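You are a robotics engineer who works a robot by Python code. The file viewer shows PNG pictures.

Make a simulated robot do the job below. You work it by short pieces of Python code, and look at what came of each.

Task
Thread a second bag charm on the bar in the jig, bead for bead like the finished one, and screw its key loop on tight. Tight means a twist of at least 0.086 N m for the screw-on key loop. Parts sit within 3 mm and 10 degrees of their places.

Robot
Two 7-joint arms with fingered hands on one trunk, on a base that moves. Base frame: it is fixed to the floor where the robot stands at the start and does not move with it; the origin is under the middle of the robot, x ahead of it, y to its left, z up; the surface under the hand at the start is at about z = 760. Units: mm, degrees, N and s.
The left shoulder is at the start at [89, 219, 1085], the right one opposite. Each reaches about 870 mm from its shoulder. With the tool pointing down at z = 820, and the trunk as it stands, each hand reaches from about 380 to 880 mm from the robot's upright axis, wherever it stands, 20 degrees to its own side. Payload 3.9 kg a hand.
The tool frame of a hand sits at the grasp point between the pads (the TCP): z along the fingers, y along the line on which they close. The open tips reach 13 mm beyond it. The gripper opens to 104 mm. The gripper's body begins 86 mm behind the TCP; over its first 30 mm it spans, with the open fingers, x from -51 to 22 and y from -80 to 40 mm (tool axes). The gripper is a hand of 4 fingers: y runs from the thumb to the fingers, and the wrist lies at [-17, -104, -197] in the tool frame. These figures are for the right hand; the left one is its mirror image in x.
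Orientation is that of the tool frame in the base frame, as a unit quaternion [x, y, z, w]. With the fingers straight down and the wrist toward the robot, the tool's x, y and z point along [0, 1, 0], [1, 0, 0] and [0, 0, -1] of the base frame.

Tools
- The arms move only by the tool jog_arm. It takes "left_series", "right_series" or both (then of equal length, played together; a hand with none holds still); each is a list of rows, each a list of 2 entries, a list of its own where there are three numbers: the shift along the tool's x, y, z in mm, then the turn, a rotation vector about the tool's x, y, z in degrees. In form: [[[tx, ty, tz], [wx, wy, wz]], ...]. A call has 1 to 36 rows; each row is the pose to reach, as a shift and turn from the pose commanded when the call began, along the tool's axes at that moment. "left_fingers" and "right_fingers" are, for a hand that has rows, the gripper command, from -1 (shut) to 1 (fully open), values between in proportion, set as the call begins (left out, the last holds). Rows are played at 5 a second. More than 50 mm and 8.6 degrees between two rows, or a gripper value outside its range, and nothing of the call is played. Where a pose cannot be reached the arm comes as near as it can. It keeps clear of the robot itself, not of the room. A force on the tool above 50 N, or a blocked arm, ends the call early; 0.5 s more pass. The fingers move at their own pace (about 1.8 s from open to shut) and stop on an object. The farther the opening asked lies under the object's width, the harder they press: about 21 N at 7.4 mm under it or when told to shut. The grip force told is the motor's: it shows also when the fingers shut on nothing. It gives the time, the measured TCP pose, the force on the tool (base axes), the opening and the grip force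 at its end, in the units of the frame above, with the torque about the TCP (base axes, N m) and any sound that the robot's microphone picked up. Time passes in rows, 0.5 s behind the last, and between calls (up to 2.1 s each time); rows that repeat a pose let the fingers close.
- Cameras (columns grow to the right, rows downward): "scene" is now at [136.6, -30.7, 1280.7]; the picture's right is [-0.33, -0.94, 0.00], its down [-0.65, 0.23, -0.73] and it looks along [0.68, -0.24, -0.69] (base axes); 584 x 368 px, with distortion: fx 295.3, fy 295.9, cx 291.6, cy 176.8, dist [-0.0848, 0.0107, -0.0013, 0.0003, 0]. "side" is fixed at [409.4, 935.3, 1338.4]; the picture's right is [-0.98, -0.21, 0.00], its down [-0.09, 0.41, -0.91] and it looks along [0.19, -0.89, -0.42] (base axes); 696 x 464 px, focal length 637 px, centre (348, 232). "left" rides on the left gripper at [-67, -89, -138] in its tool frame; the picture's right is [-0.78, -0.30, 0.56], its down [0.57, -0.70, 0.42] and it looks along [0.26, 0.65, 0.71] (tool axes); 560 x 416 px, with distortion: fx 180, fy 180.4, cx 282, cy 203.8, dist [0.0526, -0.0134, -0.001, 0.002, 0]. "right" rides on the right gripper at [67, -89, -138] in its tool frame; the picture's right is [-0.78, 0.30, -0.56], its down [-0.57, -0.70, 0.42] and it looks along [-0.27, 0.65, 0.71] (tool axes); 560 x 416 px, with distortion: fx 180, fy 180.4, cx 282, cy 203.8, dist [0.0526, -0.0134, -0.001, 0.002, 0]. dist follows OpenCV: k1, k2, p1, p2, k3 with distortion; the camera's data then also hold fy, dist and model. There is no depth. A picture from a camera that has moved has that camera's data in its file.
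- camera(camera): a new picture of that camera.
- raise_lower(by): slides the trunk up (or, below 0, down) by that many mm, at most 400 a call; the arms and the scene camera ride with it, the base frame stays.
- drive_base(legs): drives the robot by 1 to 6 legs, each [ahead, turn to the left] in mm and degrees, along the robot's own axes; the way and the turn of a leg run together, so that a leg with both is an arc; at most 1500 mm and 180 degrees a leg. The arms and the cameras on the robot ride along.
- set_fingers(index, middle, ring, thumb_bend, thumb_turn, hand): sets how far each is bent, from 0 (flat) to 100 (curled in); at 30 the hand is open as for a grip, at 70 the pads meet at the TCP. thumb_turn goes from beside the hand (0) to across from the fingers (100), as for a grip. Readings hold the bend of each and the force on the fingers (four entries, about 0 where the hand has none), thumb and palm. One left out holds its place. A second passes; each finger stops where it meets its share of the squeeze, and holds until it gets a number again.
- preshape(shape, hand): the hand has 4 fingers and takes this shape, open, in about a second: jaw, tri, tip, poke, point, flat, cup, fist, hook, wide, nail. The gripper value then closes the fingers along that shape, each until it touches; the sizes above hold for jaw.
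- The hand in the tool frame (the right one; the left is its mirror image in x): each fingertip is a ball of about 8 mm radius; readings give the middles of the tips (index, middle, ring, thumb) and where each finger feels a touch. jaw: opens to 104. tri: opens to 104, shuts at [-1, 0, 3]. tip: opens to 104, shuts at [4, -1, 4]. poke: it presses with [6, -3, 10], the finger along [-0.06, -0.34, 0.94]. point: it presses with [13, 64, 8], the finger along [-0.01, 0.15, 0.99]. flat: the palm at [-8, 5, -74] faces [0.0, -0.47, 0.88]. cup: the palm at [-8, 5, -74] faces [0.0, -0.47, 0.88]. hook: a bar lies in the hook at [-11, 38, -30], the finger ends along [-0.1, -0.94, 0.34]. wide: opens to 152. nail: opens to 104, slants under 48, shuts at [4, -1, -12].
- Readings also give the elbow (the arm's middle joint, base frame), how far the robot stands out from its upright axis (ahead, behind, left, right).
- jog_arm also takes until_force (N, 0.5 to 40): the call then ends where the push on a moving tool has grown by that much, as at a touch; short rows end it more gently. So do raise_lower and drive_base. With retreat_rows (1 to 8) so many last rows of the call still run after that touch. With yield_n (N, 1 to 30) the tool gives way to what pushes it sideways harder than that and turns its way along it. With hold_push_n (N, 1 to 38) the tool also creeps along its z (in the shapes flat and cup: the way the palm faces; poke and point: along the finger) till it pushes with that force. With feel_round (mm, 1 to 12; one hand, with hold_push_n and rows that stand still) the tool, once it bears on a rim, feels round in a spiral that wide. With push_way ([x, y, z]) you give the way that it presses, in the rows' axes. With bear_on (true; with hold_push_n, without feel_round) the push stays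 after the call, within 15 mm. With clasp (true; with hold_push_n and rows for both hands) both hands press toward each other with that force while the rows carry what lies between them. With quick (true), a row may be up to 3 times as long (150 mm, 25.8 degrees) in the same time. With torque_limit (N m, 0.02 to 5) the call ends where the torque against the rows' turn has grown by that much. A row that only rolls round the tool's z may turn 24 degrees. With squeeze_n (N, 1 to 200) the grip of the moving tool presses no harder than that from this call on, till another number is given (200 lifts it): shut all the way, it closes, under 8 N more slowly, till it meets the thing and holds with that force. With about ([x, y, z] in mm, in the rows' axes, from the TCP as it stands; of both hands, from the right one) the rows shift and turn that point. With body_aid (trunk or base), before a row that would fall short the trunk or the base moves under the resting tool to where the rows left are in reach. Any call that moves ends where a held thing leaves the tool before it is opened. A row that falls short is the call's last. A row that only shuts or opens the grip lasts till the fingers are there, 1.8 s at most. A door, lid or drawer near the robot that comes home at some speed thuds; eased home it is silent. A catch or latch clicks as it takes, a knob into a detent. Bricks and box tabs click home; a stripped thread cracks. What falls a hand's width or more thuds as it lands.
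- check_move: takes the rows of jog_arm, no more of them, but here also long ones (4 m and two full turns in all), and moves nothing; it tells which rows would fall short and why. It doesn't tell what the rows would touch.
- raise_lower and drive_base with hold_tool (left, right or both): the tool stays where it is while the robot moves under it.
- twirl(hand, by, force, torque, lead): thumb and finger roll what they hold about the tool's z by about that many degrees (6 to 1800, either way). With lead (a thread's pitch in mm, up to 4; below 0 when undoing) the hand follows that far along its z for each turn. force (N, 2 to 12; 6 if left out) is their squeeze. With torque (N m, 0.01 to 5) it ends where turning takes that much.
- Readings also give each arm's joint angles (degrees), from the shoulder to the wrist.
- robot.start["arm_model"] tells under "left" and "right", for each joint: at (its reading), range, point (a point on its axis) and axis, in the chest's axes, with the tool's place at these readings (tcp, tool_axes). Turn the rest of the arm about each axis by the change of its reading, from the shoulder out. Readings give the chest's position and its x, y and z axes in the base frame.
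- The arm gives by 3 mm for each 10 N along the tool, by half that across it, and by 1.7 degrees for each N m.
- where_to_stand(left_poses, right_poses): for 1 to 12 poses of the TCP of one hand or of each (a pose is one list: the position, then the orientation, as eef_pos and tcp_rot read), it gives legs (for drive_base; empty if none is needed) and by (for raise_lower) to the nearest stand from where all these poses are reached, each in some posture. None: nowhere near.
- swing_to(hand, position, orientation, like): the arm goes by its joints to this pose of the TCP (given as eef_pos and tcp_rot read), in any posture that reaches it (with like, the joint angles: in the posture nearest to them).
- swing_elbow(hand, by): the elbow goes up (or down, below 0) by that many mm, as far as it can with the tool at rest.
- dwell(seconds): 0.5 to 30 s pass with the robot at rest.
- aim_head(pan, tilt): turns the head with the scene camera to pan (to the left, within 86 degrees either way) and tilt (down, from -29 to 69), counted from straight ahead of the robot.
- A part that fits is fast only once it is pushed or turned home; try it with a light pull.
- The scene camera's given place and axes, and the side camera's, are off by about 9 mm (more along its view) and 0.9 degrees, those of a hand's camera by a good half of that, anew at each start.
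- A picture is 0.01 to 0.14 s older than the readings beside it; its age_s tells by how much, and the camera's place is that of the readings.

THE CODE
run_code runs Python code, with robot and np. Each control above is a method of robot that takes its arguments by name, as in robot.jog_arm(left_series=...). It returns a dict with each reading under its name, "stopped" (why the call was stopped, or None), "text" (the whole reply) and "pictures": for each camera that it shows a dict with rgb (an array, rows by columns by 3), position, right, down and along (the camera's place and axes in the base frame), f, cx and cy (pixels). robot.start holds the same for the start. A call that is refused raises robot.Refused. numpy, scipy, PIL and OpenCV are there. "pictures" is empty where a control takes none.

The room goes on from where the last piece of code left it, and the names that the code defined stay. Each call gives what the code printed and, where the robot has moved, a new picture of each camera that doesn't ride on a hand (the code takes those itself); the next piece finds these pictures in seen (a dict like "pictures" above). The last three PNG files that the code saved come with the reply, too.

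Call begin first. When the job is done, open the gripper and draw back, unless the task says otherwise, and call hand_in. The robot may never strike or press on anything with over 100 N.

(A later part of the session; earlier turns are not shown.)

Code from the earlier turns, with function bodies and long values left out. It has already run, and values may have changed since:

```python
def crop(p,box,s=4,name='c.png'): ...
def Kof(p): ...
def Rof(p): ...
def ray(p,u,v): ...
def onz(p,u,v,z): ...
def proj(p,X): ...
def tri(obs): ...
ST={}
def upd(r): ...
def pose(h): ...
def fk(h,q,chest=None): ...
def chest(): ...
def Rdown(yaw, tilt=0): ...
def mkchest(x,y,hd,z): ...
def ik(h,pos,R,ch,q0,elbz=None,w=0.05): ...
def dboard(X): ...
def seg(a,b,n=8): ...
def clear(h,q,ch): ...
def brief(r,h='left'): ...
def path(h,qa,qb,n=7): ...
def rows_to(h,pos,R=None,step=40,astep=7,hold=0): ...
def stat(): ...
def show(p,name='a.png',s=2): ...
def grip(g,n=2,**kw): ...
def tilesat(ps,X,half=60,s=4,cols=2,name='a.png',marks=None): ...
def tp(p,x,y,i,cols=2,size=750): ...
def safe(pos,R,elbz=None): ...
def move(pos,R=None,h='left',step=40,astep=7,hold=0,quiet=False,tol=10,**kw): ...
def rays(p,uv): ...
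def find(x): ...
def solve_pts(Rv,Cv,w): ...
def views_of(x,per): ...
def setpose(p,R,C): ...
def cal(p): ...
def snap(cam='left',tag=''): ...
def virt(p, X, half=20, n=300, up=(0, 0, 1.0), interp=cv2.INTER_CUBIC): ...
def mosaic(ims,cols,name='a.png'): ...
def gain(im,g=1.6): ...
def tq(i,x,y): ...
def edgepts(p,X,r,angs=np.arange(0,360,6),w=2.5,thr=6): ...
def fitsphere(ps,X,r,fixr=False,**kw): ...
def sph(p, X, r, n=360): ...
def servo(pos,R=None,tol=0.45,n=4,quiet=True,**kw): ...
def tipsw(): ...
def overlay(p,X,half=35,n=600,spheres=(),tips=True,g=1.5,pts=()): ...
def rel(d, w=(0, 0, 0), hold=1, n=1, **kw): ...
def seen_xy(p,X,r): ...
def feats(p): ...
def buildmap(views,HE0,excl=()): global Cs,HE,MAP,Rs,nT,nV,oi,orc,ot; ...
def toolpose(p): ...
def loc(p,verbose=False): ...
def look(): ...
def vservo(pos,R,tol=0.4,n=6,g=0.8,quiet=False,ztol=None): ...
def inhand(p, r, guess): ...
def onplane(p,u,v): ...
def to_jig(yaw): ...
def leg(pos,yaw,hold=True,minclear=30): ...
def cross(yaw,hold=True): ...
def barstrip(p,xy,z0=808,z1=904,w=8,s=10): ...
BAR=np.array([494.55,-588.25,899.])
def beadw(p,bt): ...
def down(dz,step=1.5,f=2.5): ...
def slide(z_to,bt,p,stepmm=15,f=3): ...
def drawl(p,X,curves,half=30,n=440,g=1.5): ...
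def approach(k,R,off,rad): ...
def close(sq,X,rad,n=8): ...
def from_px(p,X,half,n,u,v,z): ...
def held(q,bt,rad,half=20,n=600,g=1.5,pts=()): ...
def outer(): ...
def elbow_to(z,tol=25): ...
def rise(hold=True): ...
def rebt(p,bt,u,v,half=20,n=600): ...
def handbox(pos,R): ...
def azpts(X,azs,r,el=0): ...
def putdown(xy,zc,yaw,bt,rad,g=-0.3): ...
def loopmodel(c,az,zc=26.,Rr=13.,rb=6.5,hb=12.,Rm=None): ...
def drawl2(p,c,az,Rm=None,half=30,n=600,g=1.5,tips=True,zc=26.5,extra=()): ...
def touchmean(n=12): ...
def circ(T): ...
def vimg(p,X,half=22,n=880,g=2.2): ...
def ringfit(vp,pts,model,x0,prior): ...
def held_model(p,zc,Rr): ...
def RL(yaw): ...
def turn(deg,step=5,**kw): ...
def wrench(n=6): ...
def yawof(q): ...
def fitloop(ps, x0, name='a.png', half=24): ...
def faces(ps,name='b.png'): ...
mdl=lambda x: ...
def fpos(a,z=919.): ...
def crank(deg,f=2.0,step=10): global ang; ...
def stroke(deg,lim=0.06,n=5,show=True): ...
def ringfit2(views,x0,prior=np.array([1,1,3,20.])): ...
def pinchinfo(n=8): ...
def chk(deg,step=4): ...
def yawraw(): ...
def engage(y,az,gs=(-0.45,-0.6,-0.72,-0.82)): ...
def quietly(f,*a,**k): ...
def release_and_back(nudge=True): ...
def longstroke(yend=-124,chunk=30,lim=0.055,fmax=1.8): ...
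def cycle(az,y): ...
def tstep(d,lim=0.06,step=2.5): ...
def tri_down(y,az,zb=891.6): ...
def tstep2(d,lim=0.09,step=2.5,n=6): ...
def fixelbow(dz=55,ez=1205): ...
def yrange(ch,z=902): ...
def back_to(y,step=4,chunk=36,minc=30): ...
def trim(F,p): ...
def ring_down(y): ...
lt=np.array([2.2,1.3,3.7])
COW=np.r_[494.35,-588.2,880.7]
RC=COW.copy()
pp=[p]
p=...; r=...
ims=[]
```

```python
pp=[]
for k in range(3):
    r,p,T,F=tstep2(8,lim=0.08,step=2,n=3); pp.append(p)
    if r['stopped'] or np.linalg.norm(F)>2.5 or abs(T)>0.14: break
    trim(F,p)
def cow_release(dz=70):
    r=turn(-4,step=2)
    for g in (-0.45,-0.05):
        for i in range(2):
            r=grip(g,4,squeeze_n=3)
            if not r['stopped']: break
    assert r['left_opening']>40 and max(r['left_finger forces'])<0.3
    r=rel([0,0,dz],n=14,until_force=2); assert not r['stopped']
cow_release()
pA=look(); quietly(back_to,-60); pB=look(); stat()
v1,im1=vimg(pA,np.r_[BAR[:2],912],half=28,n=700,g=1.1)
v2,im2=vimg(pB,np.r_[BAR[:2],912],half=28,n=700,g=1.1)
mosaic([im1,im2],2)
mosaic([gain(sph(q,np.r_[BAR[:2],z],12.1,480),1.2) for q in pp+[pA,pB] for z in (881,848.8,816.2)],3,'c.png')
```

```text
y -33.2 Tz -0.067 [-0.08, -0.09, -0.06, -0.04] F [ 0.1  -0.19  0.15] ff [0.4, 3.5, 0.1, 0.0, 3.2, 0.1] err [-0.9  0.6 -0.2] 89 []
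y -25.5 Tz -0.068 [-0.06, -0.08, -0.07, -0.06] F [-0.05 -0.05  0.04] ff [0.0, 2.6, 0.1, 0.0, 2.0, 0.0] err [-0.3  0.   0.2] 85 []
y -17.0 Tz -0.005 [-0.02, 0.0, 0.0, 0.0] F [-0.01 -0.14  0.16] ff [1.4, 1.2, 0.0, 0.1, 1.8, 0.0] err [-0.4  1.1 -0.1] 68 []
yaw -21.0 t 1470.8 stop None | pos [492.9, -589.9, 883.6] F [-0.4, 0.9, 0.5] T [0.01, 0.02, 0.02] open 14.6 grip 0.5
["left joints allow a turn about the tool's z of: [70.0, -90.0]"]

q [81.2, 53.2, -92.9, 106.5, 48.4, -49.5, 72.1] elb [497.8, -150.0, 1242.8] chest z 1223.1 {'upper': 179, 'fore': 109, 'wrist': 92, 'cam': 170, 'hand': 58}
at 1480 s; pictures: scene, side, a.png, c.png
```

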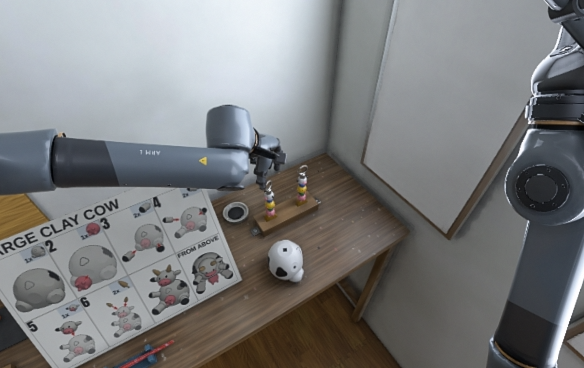

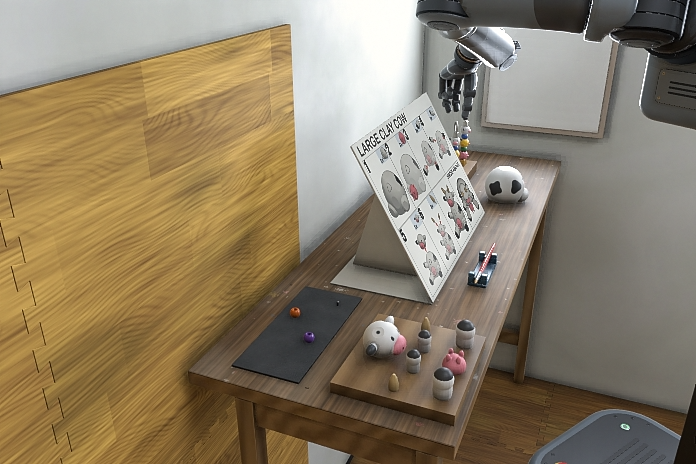

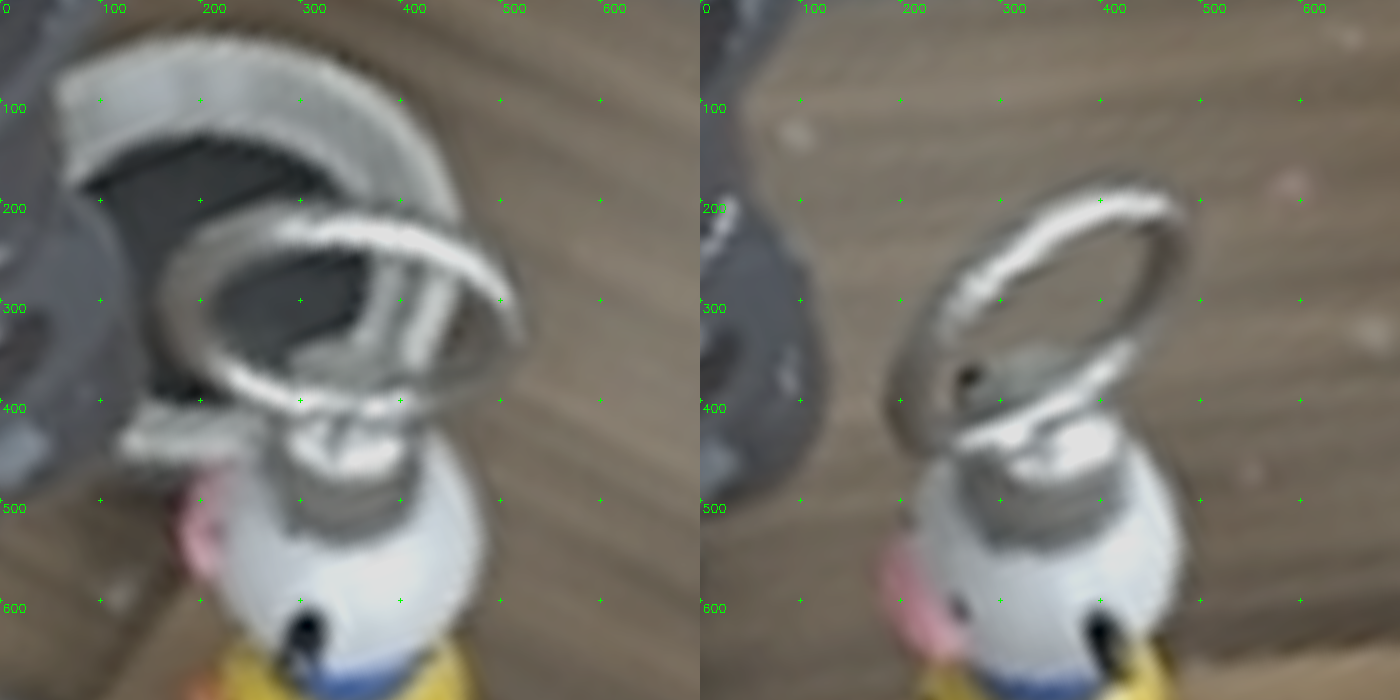

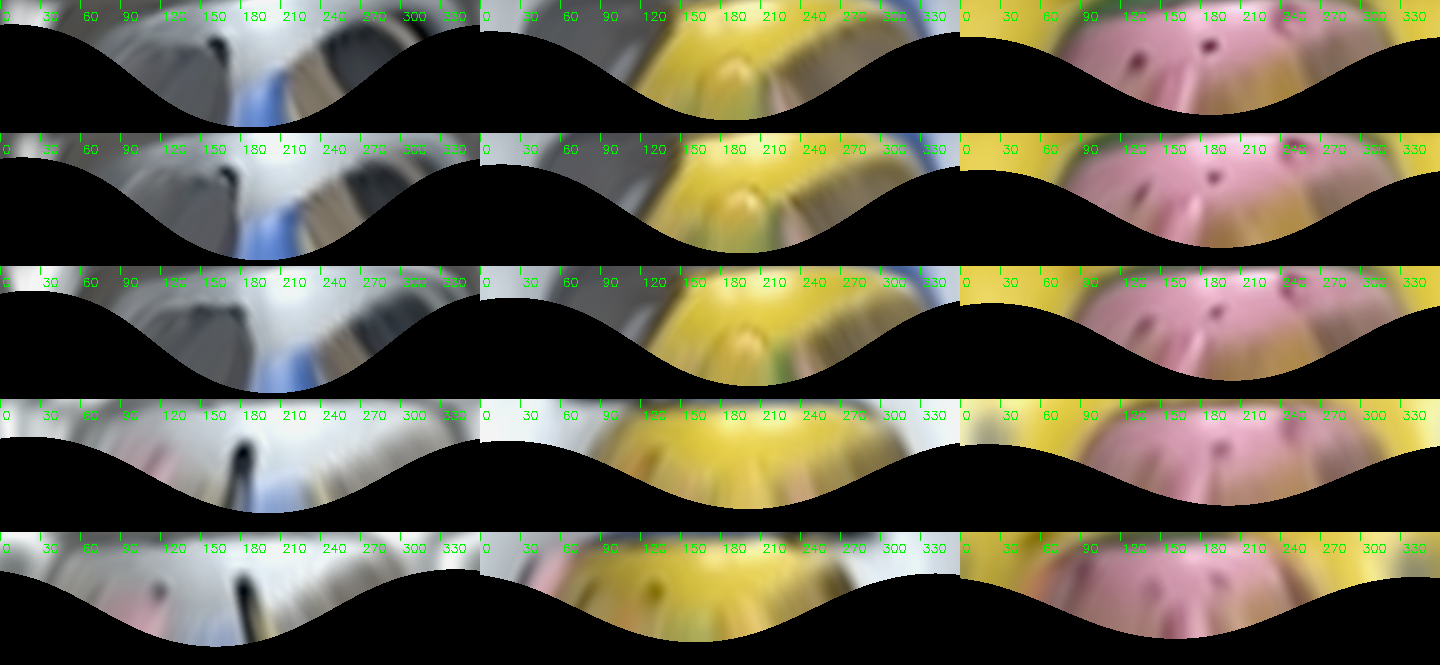

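```python
pts1=[(188,300),(215,250),(290,230),(380,233),(460,262),(508,320),(480,378),(380,403),(270,392),(210,355)]
pts2=[(212,400),(235,330),(285,272),(350,222),(430,202),(472,235),(450,315),(395,380),(320,422),(250,440)]
x=ringfit2([(v1,pts1),(v2,pts2)],np.r_[BAR[:2],891,-75])
def cow_grab(y,g=-0.76,sq=4.5):
    global lt,RC
    lt=np.array([2.2,1.3,3.7]); RC=COW.copy()
    r=grip(-0.05,3,squeeze_n=3)
    if abs(yawraw()-y)>1: quietly(back_to,y)
    R=Rdown(y); p=look(); dz=beadw(p,lt)[2]-COW[2]
    if p['nin']>=25: p=vservo(COW+[0,0,dz]-R.apply(lt),R,tol=0.6,ztol=3,n=3,quiet=True)
    r=rel([0,0,-dz+6],n=16,until_force=1.5); assert not r['stopped']
    p=vservo(COW-R.apply(lt),R,tol=0.5,ztol=0.6,n=4); stat()
    for g_ in (-0.5,-0.64): r=grip(g_,4,squeeze_n=3)
    r=grip(g,5,squeeze_n=3); r=grip(g,4,squeeze_n=sq); print(r['left_opening'],r['left_fingertips'],r['left_finger forces'],r.get('left_touch'),r['left_mean force'])
    return look()
def unwrap(pp,name='c.png'): mosaic([gain(sph(q,np.r_[BAR[:2],z],12.1,480),1.2) for q in pp for z in (881,848.8,816.2)],3,name)
p=cow_grab(-48); pp=[p]
for k in range(5):
    r,p,T,F=tstep2(12,lim=0.13,step=2,n=3); pp.append(p); print('    ',ST['left_fingertips'],ST.get('left_touch'))
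    if r['stopped'] or np.linalg.norm(F)>2.5 or abs(T)>0.14: break
    trim(F,p)
unwrap(pp); mosaic([overlay(q,np.r_[BAR[:2],875],55,400,g=1.5,tips=False) for q in pp],3)
```

```text
[ 494.53 -587.94  889.6   -74.14] [0.42 0.19 0.69 1.13] rms 0.38077867367538526

vservo 3 nin 71 err [0.19 0.56 0.38] [ 0.33  0.01 -0.05] F [-0.4, 0.8, 0.0] ff [0.0, 0.0, 0.0, 0.0, 0.0, 0.1]
q [75.3, 45.7, -96.4, 99.8, 37.3, -53.6, 88.7] elb [491.6, -174.7, 1204.7] chest z 1223.1 {'upper': 144, 'fore': 76, 'wrist': 79, 'cam': 161, 'hand': 63}
17.7 [[-8.2, 15.1, 3.2], [10.8, 17.1, 3.9], [30.6, -6.3, -59.2], [-0.4, -17.4, 3.3]] [1.2, 2.0, 0.0, 0.0, 2.9, 0.0] [[-3.3, 11.2, 5.0], [7.3, 12.0, 4.4], None, [2.2, -11.4, 4.0]] [0.21, -0.04, 0.95]
y -36.3 Tz -0.040 [-0.04, -0.02, -0.06, -0.04] F [-0.44 -0.38  1.8 ] ff [1.1, 2.9, 0.1, 0.0, 3.9, 0.1] err [ 0.3  0.1 -0.2] 76 []
     [[-8.8, 13.9, 2.6], [10.8, 17.1, 3.9], [29.7, -5.2, -61.8], [0.1, -16.4, 3.3]] [[-4.3, 9.8, 4.0], [9.2, 12.3, 4.4], None, [0.9, -10.3, 2.1]]
y -24.3 Tz -0.095 [-0.12, -0.06, -0.07, -0.13] F [-0.3  -0.23 -0.24] ff [0.6, 3.4, 0.1, 0.1, 4.0, 0.0] err [ 0.4  0.5 -2. ] 74 []
     [[-8.8, 13.9, 2.6], [10.3, 17.4, 4.3], [29.7, -5.2, -61.8], [0.2, -15.7, 2.5]] [[-4.6, 9.4, 2.1], [12.7, 13.9, 0.7], None, [-1.3, -11.3, -0.1]]
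y -12.4 Tz -0.080 [-0.15, -0.11, -0.04, -0.02] F [ 0.21 -0.31  0.83] ff [0.0, 0.0, 0.0, 0.1, 0.1, 0.0] err [-1.4  0.3  6.2] 77 []
     [[-7.6, 14.3, 4.5], [10.6, 16.1, 3.1], [29.7, -5.2, -61.8], [-0.8, -13.0, 1.3]] [None, [12.6, 13.2, 1.7], None, [-3.8, -13.4, -2.9]]
y -0.3 Tz -0.003 [-0.02, -0.01, 0.03, -0.01] F [ 0.   -0.86  8.21] ff [0.1, 0.0, 0.1, 0.1, 0.1, 0.0] err [-0.1 -0.3  6.9] 56 []
     [[-8.4, 13.3, 3.2], [11.2, 15.7, 3.3], [29.7, -5.2, -61.8], [-1.0, -11.9, 1.1]] [None, [7.7, 12.4, 10.2], None, None]
at 1509 s; pictures: scene, side, c.png, a.png
```

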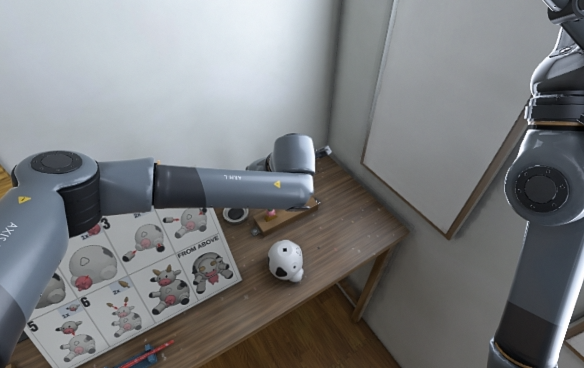

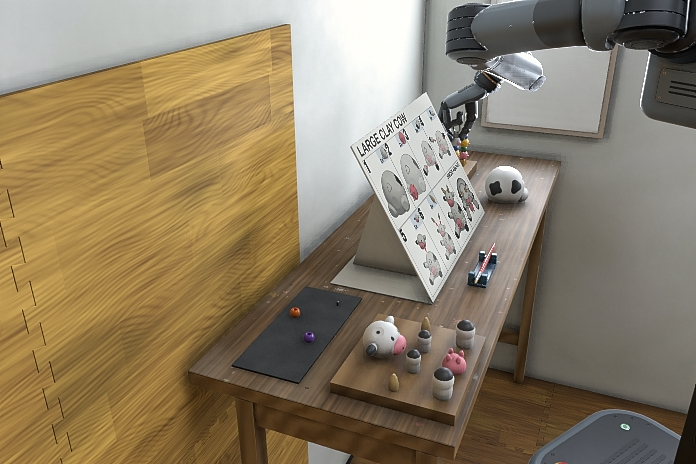

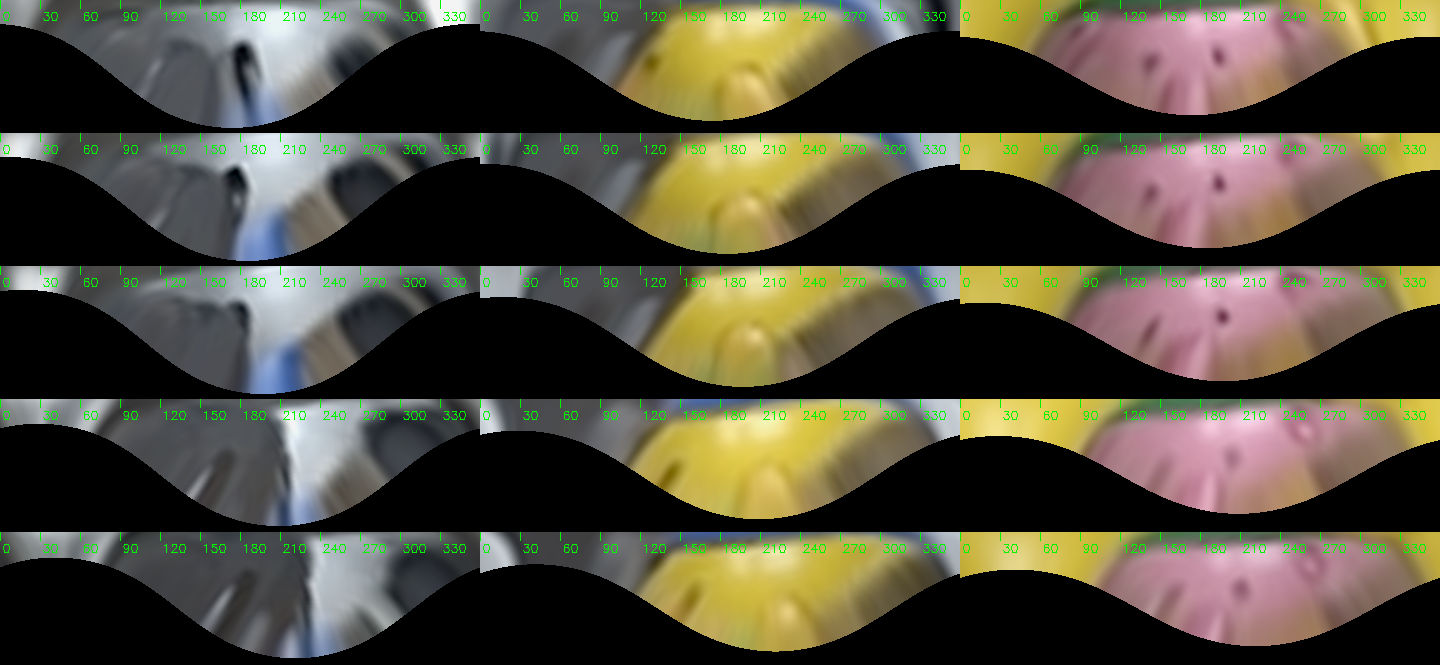

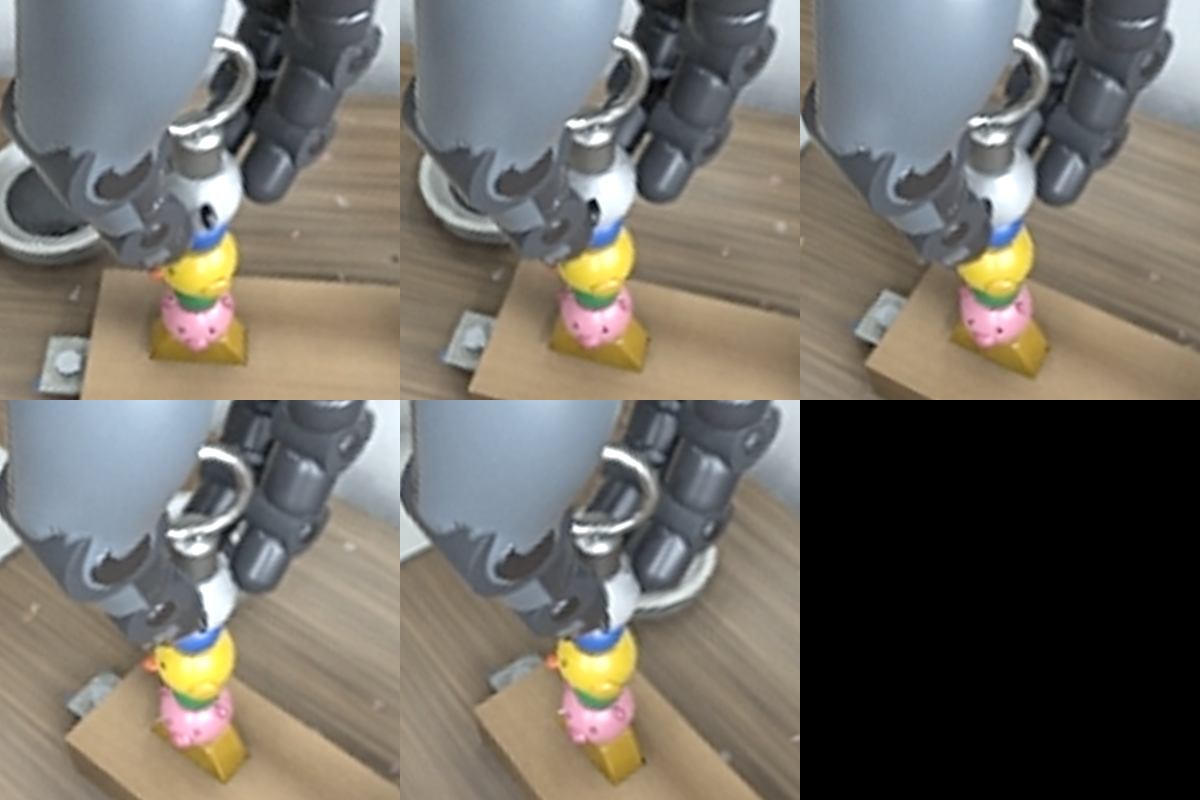

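```python
print(r['text'][:900])
for g in (-0.45,-0.05):
    for i in range(2):
        r=grip(g,4,squeeze_n=3)
        if not r['stopped']: break
    print(r['left_opening'],r['left_finger forces'],r['left_mean force'],r['left_eef_pos'])
r=rel([0,0,70],n=14,until_force=2); brief(r); assert not r['stopped']
pA=look(); quietly(back_to,-50); pB=look(); stat()
v1,im1=vimg(pA,np.r_[BAR[:2],912],half=28,n=700,g=1.1)
v2,im2=vimg(pB,np.r_[BAR[:2],912],half=28,n=700,g=1.1)
mosaic([im1,im2],2)
mosaic([gain(sph(q,np.r_[BAR[:2],z],12.1,720),1.2) for z in (881,848.8,816.2) for q in (pA,pB)],2,'c.png')
```

```text
clock: 1506.9
left_eef_pos: [492.9, -591.3, 890.5]
left_tcp_rot: [0.709, 0.705, 0.0, 0.002]
left_force: [0.7, -2.1, 5.7]
left_wrist_torque: [0.07, 0.08, -0.02]
left_opening: 15.6
left_gripper_force: 4.9
left_shape: tri
left_bend: [66.0, 65.0, 100.0, 64.0, 100.0]
left_finger forces: [0.2, 0.8, 0.0, 0.0, 0.1, 0.0]
left_fingertips: [[-8.4, 13.3, 3.2], [11.2, 15.7, 3.3], [29.7, -5.2, -61.8], [-1.0, -11.9, 1.1]]
left_touch: [-, [8.3, 12.2, 9.7], -, -]
left_joint angles: [74.6, 30.2, -89.3, 88.0, 46.5, -88.4, 121.9]
left_elbow: [457.5, -241.1, 1174.8]
right_eef_pos: [153.7, -664.5, 1433.9]
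right_tcp_rot: [0.334, 0.16, 0.914, 0.163]
right_force: [-1.1, -0.1, 0.2]
right_wrist_torque: [0.02, 0.0, 0.03]
right_opening: 104.0
right_gripper_force: 0.0
right_shape: jaw
right_bend: [30.0, 30.0, 30.0, 30.0, 98.0]
right_finger forces: [0.0, 0.0, 0.0, 0.0, 0.0, 0.0]
right_fingertips: [[11.4, 59.9, 3.1], [
30.0 [0.0, 0.1, 0.0, 0.0, 0.1, 0.1] [-0.01, -0.14, 1.62] [494.9, -590.3, 884.8]
48.4 [0.0, 0.0, 0.0, 0.0, 0.0, 0.1] [-0.25, 0.08, -0.08] [494.8, -590.1, 884.8]
t 1517.6 stop None | pos [493.8, -591.4, 953.5] F [0.2, 0.2, 0.8] T [0.0, 0.02, 0.02] open 48.4 grip 0.1

q [78.0, 50.2, -88.9, 105.7, 45.0, -59.4, 80.4] elb [498.0, -162.0, 1226.5] chest z 1221.1 {'upper': 162, 'fore': 116, 'wrist': 101, 'cam': 186, 'hand': 67}
at 1521 s; pictures: scene, side, a.png, c.png
```

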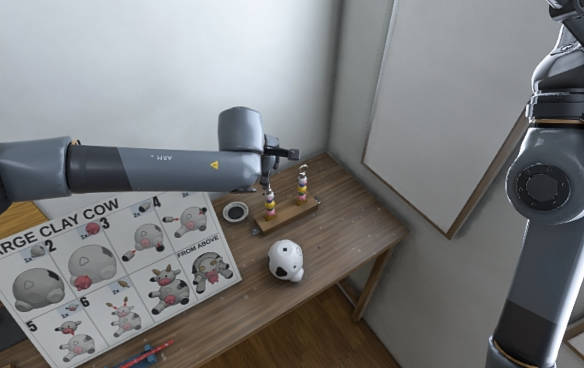

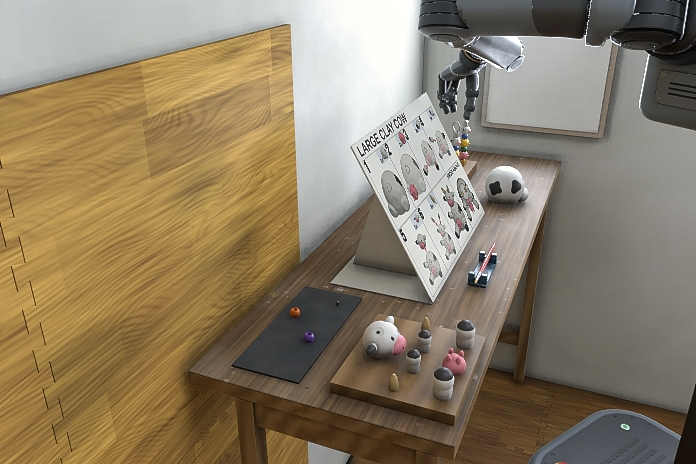

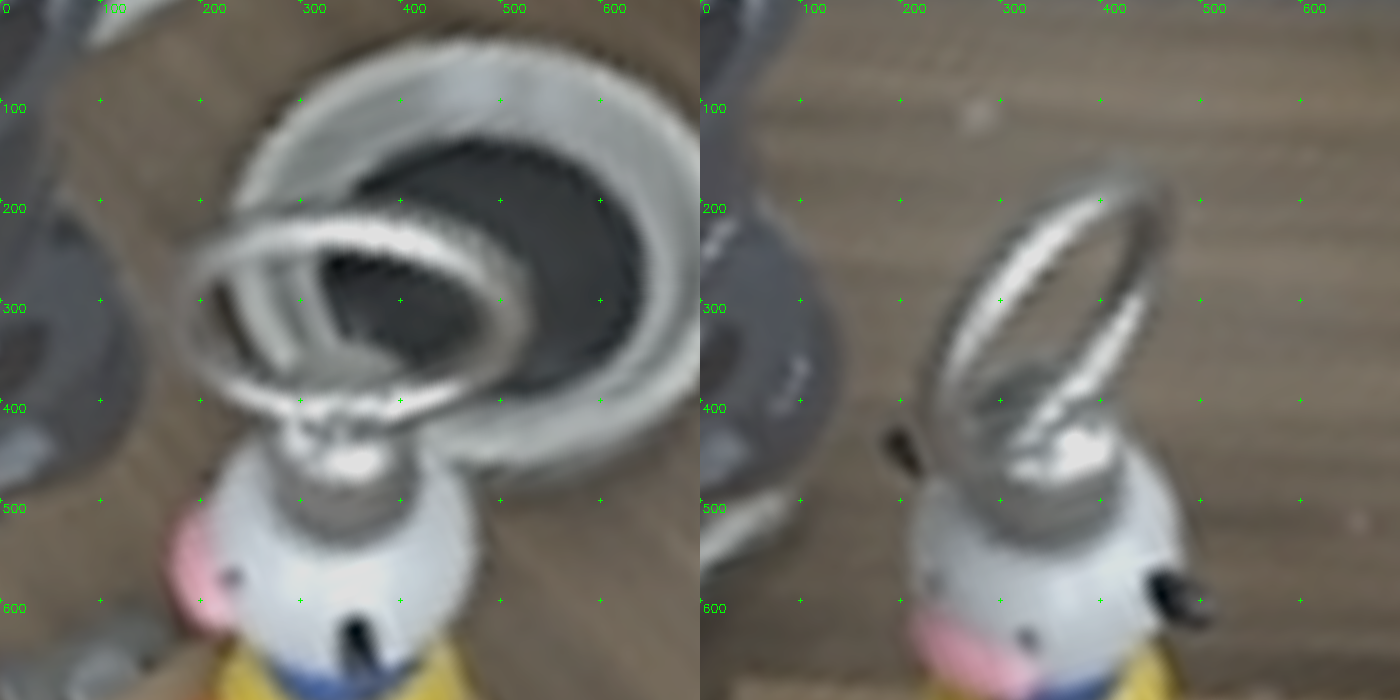

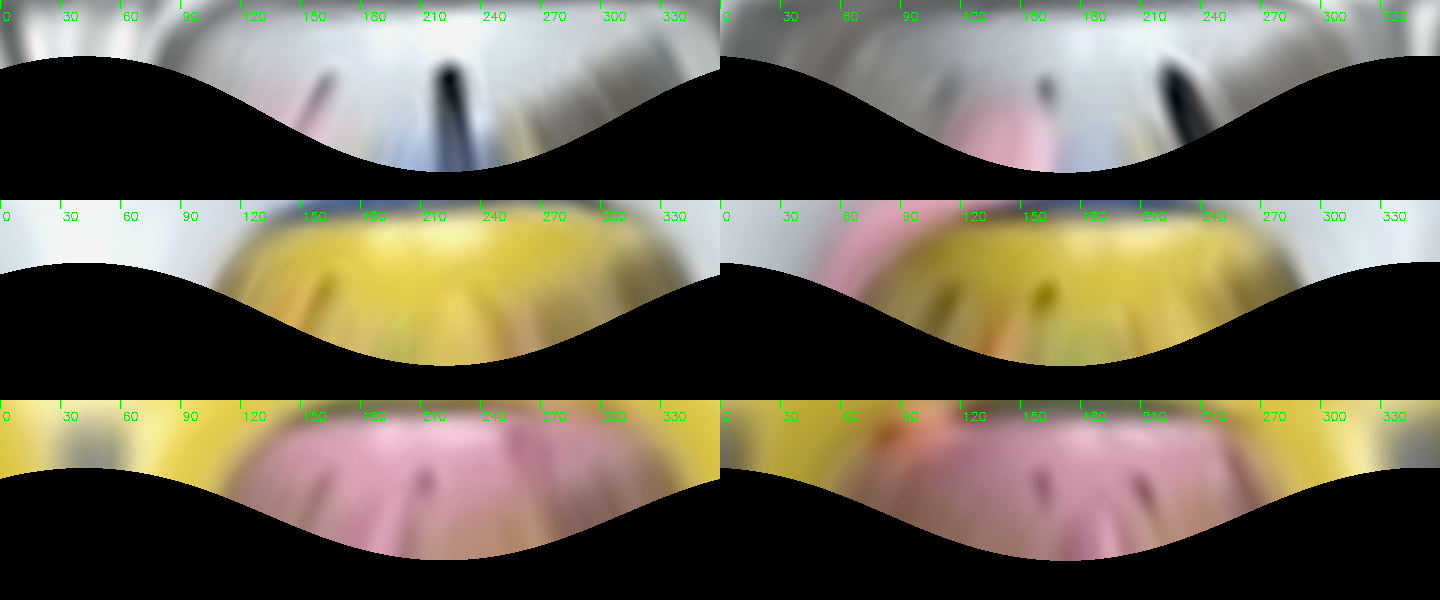

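```python
pts1=[(190,300),(215,262),(290,232),(380,235),(460,262),(508,320),(480,375),(380,405),(280,403),(215,375)]
pts2=[(245,420),(258,350),(300,285),(360,222),(415,195),(455,205),(445,280),(405,350),(350,415),(290,460)]
x=ringfit2([(v1,pts1),(v2,pts2)],np.r_[BAR[:2],890,-45]); az=x[3]
RZ=np.r_[494.35,-588.2,916.8]
def ring_grab(y,az,sq=14):
    global lt,RC
    lt=np.array([1.6,-2.4,10.7]); RC=RZ.copy()
    r=grip(-0.3,3,squeeze_n=6)
    ya=float(np.clip(y,-60,10))
    if abs(yawraw()-ya)>1: quietly(back_to,ya)
    p=vservo(RZ+[0,0,32]-Rdown(ya).apply(lt),Rdown(ya),tol=0.4,ztol=1.5,n=4,quiet=True)
    if abs(yawraw()-y)>1: quietly(back_to,y)
    r=rel([0,0,-27],n=7,until_force=2); assert not r['stopped']
    R=Rdown(y); p=look()
    if p['nin']>=25: p=vservo(RZ-R.apply(lt),R,tol=0.5,ztol=0.6,n=4)
    else:
        for i in range(2):
            e=RZ-0.5*(beadw(p,lt)+pose('left')[0]+pose('left')[1].apply(lt)); rel(e*[.7,.7,1],n=2); p=look()
        print('err',beadw(p,lt)-RZ,p['nin'])
    stat(); im0=drawl2(p,RZ-[0,0,26.4],az,half=45,n=400,g=1.4,zc=26.4)
    r=grip(-1,11,squeeze_n=6); r=grip(-1,6,squeeze_n=sq); print(r['left_fingertips'],r['left_finger forces'],r.get('left_touch'),r['left_mean force'])
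    return look(),im0
def ring_release(unload,dz=30):
    if unload: r=turn(unload,step=2)
    for g in (-0.7,-0.3):
        for i in range(2):
            r=grip(g,4,squeeze_n=6)
            if not r['stopped']: break
    assert r['left_opening']>28 and max(r['left_finger forces'])<0.3
    r=rel([0,0,dz],n=6,until_force=2); assert not r['stopped']
def ringsteps(d,n,lim=0.16,Tmax=0.14,nd=3):
    global r,p,T,F
    pp=[]
    for k in range(n):
        r,p,T,F=tstep2(d,lim=lim,step=2,n=nd); pp.append(p)
        cl=min(clear('left',np.array(ST['left_joint angles']),chest()).values())
        if r['stopped'] or abs(T)>Tmax or np.linalg.norm(F)>3 or cl<25 or 'out of reach' in r['text']: print('break',cl); break
        trim(F,p)
    return pp
p,im0=ring_grab(az+85,az)
pp=[p]+ringsteps(9,3); stat()
mosaic([im0]+[drawl2(q,RZ-[0,0,26.4],yawof(q)-90,half=45,n=400,g=1.4,zc=26.4,tips=False) for q in pp],3); unwrap(pp)
```

```text
[ 493.94 -588.32  889.81  -49.51] [0.34 0.2  0.58 1.04] rms 0.4302786513922979


err [-0.04 -0.23 -0.68] 24
q [80.1, 19.9, -84.6, 71.3, 64.2, -105.9, 143.9] elb [425.2, -290.0, 1188.4] chest z 1220.6 {'upper': 158, 'fore': 130, 'wrist': 130, 'cam': 233, 'hand': 67}
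[[-7.1, 5.9, 3.8], [11.1, 4.8, 2.7], [30.0, -3.3, -63.4], [0.3, -9.5, 3.1]] [8.1, 4.5, 0.0, 0.0, 12.1, 0.1] [[-7.0, 0.9, 4.2], [12.1, -1.1, 2.0], None, [-0.4, -3.5, -0.1]] [0.47, 0.13, 0.05]
y 44.6 Tz -0.055 [-0.05, -0.07, -0.04, -0.06] F [ 0.22  0.02 -0.22] ff [6.9, 5.9, 0.0, 0.0, 12.3, 0.1] err [ 1.   0.1 -0.3] 20 []
y 53.5 Tz -0.105 [-0.13, -0.11, -0.11, -0.07] F [0.46 0.13 0.07] ff [6.1, 7.6, 0.1, 0.0, 13.2, 0.0] err [ 0.   0.9 -0.5] 15 []
y 62.5 Tz -0.088 [-0.13, -0.07, -0.07, -0.08] F [0.35 0.13 0.1 ] ff [6.2, 7.0, 0.0, 0.0, 13.4, 0.0] err [ 0.2  0.5 -1.4] 13 []
q [84.1, 9.7, -85.9, 49.6, 79.2, -110.3, 158.7] elb [385.7, -326.1, 1194.5] chest z 1222.0 {'upper': 186, 'fore': 144, 'wrist': 131, 'cam': 220, 'hand': 72}
at 1547 s; pictures: scene, side, a.png, c.png
```

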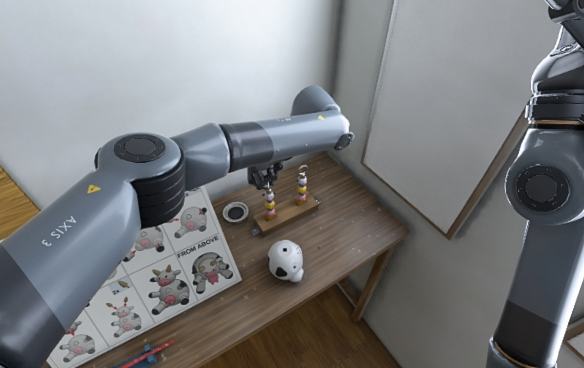

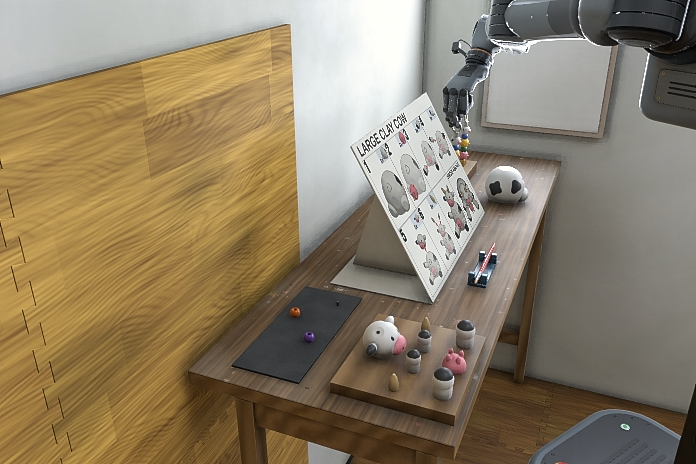

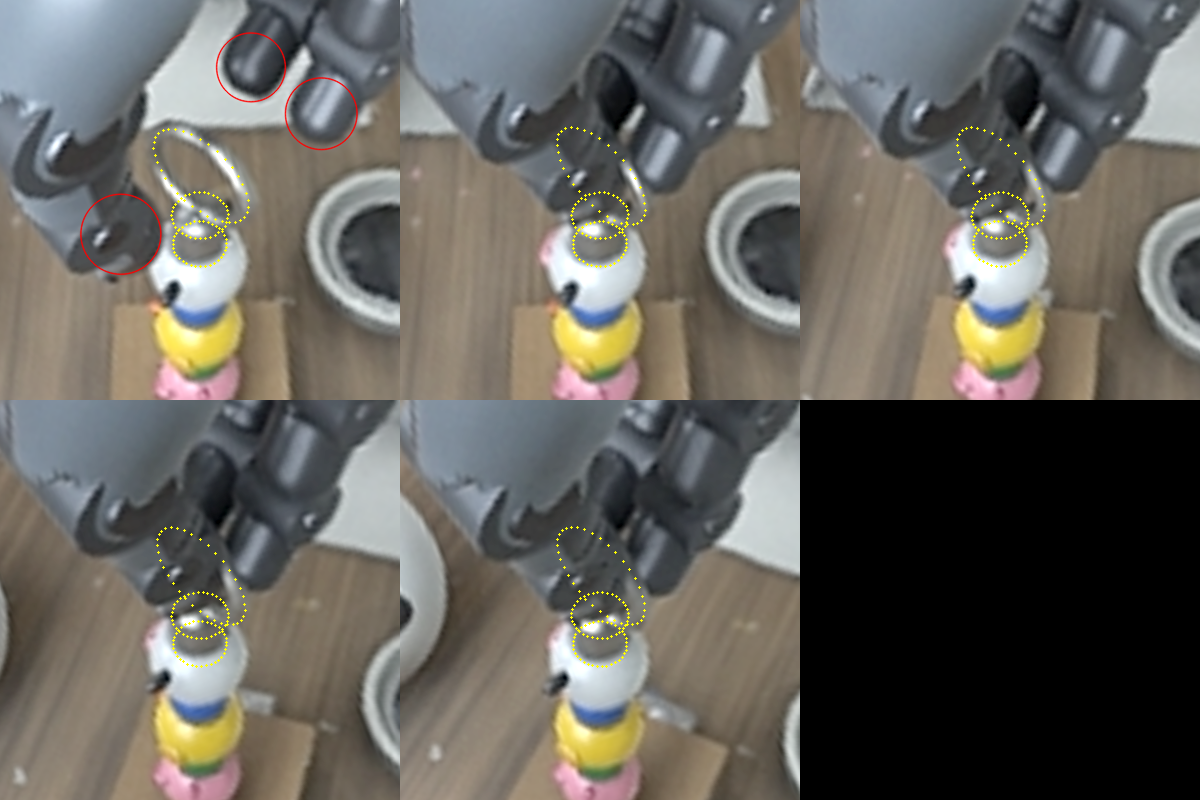

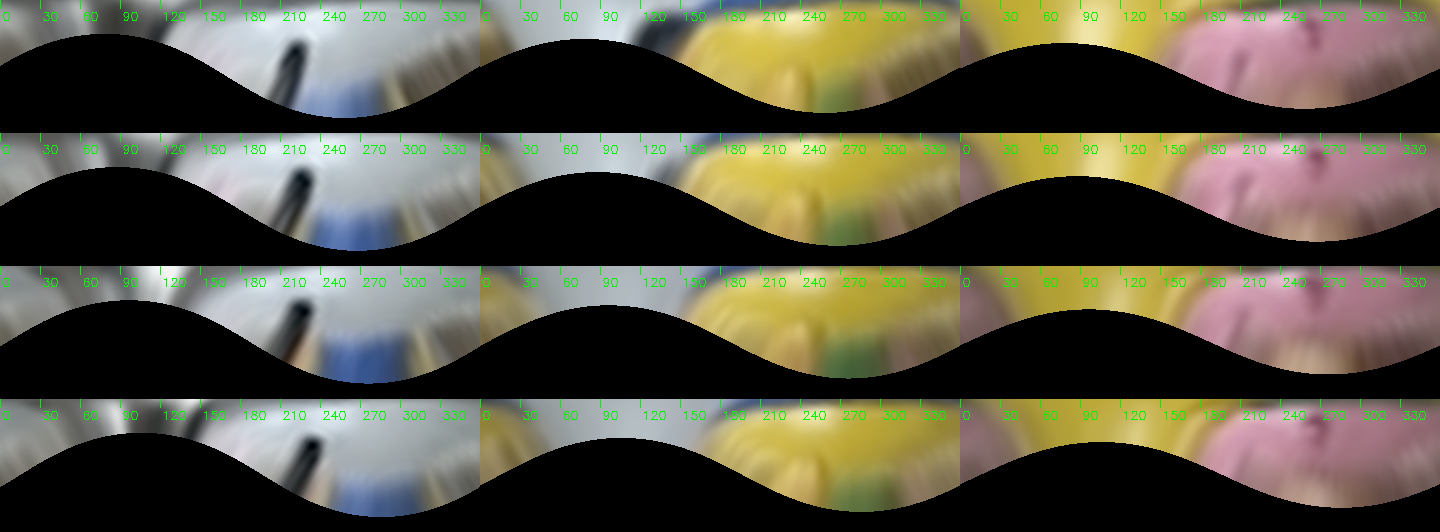

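```python
pp=ringsteps(5,1)
ring_release(-8,32)
def survey(name='a.png',ys=(-5,-52)):
    out=[]
    for y in ys:
        quietly(back_to,y); out.append(look())
    vs=[vimg(q,np.r_[BAR[:2],912],half=28,n=500,g=1.1) for q in out]
    mosaic([v[1] for v in vs],2,name)
    mosaic([gain(sph(q,np.r_[BAR[:2],z],12.1,720),1.2) for z in (881,848.8,816.2) for q in out],2,'c.png')
    return out,[v[0] for v in vs]
(pA,pB),(v1,v2)=survey(); stat()
```

```text
y 67.4 Tz -0.083 [-0.08, -0.05, -0.1, -0.1] F [ 0.35  0.17 -0.04] ff [4.9, 7.5, 0.0, 0.1, 12.6, 0.0] err [-0.   0.9 -1.3] 10 []
yaw 59.4 t 1550.8 stop None | pos [497.9, -587.1, 926.1] F [-1.0, 0.8, 1.1] T [0.05, -0.04, -0.01] open 0.0 grip 14.3
["left joints allow a turn about the tool's z of: [150.0, -10.0]"]


q [93.3, 50.7, -105.9, 105.9, 50.2, -48.0, 87.0] elb [489.5, -177.1, 1289.0] chest z 1222.5 {'upper': 222, 'fore': 122, 'wrist': 100, 'cam': 183, 'hand': 65}
at 1563 s; pictures: scene, side, a.png, c.png
```

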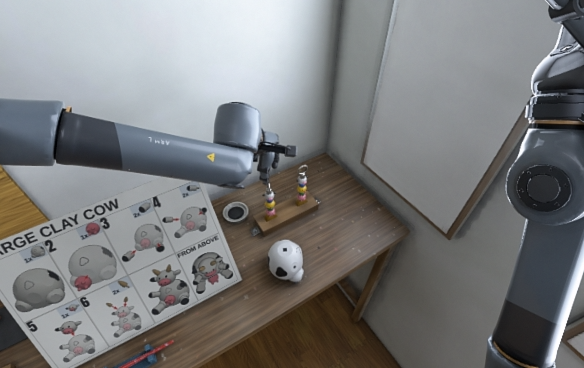

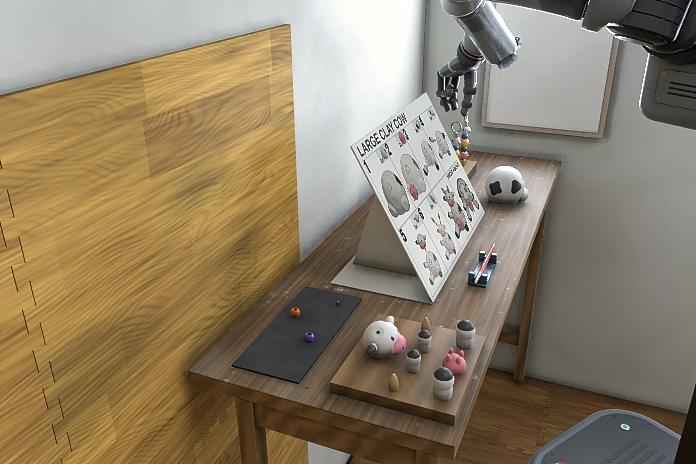

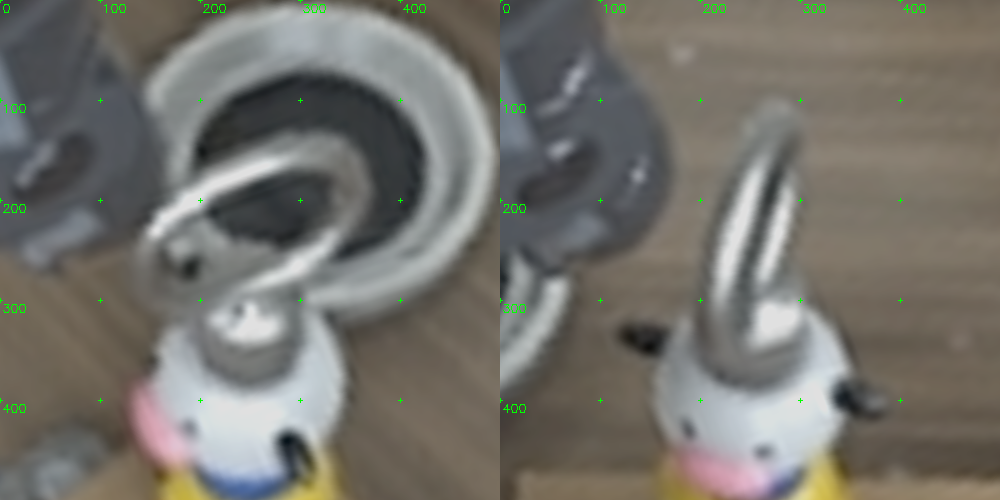

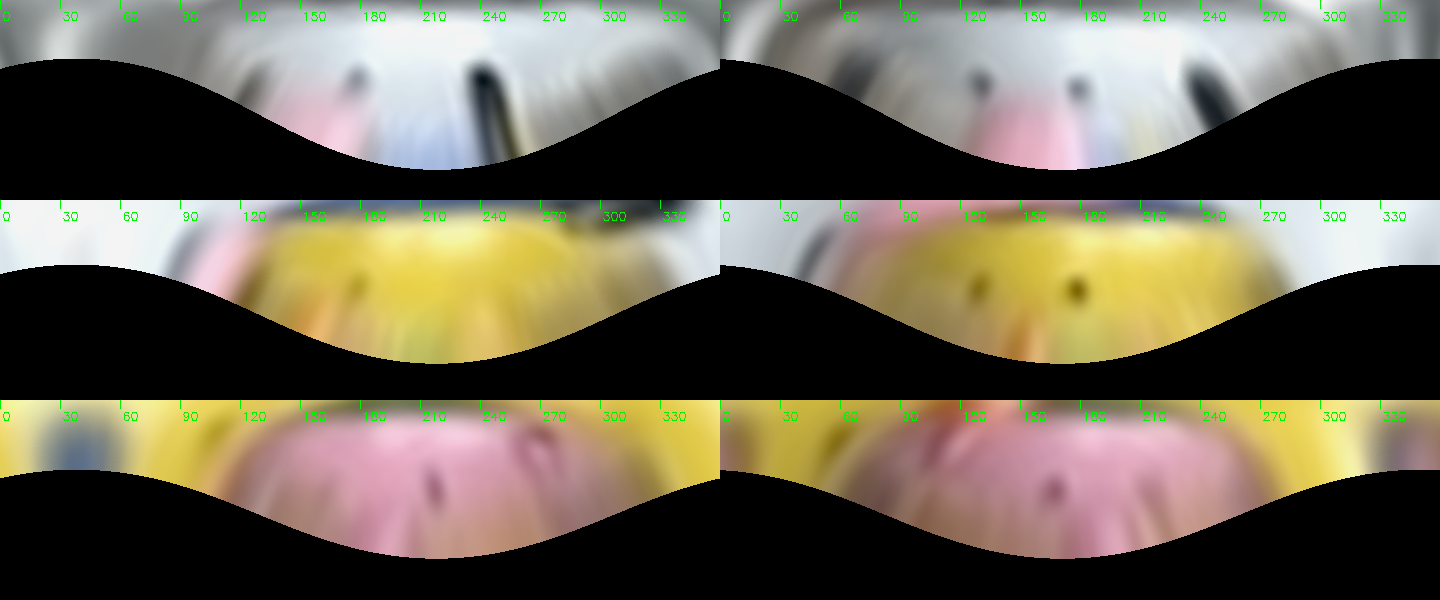

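```python
fixelbow(55,1235)
r=rel([0,0,-50],n=4)
p,im0=ring_grab(-115,-27)
pp=[p]+ringsteps(15,4,nd=2); stat()
mosaic([im0]+[drawl2(q,RZ-[0,0,26.4],yawof(q)-90,half=45,n=400,g=1.4,zc=26.4,tips=False) for q in pp],3); unwrap(pp)
```

```text
[ 78.  53. -80. 108.  51. -65.  72.] 77
q [76.2, 52.2, -77.5, 107.9, 50.9, -65.5, 71.0] elb [497.5, -150.9, 1228.0] chest z 1223.5 {'upper': 165, 'fore': 156, 'wrist': 125, 'cam': 207, 'hand': 77}
222.54456110022846


err [ 0.3  -0.6  -0.28] 15
q [71.7, 48.0, -75.4, 87.9, 100.5, -45.7, -27.6] elb [496.2, -161.2, 1201.0] chest z 1222.4 {'upper': 142, 'fore': 51, 'wrist': 53, 'cam': 68, 'hand': 73}
[[-6.9, 3.3, 4.8], [11.5, 5.9, 2.8], [29.8, -5.2, -64.2], [0.1, -8.9, 2.6]] [6.9, 5.2, 0.0, 0.0, 12.1, 0.1] [[-7.9, -0.9, 3.1], [10.6, -0.6, 3.1], None, [-1.2, -4.0, -0.6]] [-0.03, -0.4, 0.08]
y -100.5 Tz -0.070 [-0.07, -0.05, -0.09] F [ 0.46 -0.46 -0.67] ff [5.8, 6.8, 0.0, 0.0, 12.9, 0.0] err [-0.2 -0.2 -0.9] 22 []
y -85.3 Tz -0.087 [-0.09, -0.07, -0.1] F [ 0.29 -0.64  0.22] ff [5.1, 6.8, 0.0, 0.0, 11.8, 0.0] err [-0.  -0.8 -2.1] 26 []
y -70.3 Tz -0.077 [-0.07, -0.11, -0.05] F [ 0.72 -0.56  0.05] ff [5.3, 7.0, 0.1, 0.0, 11.7, 0.0] err [ 0.8 -0.5 -1.3] 55 []
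y -55.0 Tz -0.037 [0.0, -0.04, -0.07] F [ 0.7  -0.37  0.16] ff [5.0, 7.7, 0.0, 0.0, 11.3, 0.0] err [ 0.2 -0.3 -1.4] 70 []
q [67.9, 48.1, -81.3, 102.7, 40.3, -57.8, 71.0] elb [491.6, -152.1, 1181.1] chest z 1222.9 {'upper': 127, 'fore': 88, 'wrist': 87, 'cam': 166, 'hand': 63}
at 1597 s; pictures: scene, side, a.png, c.png
```

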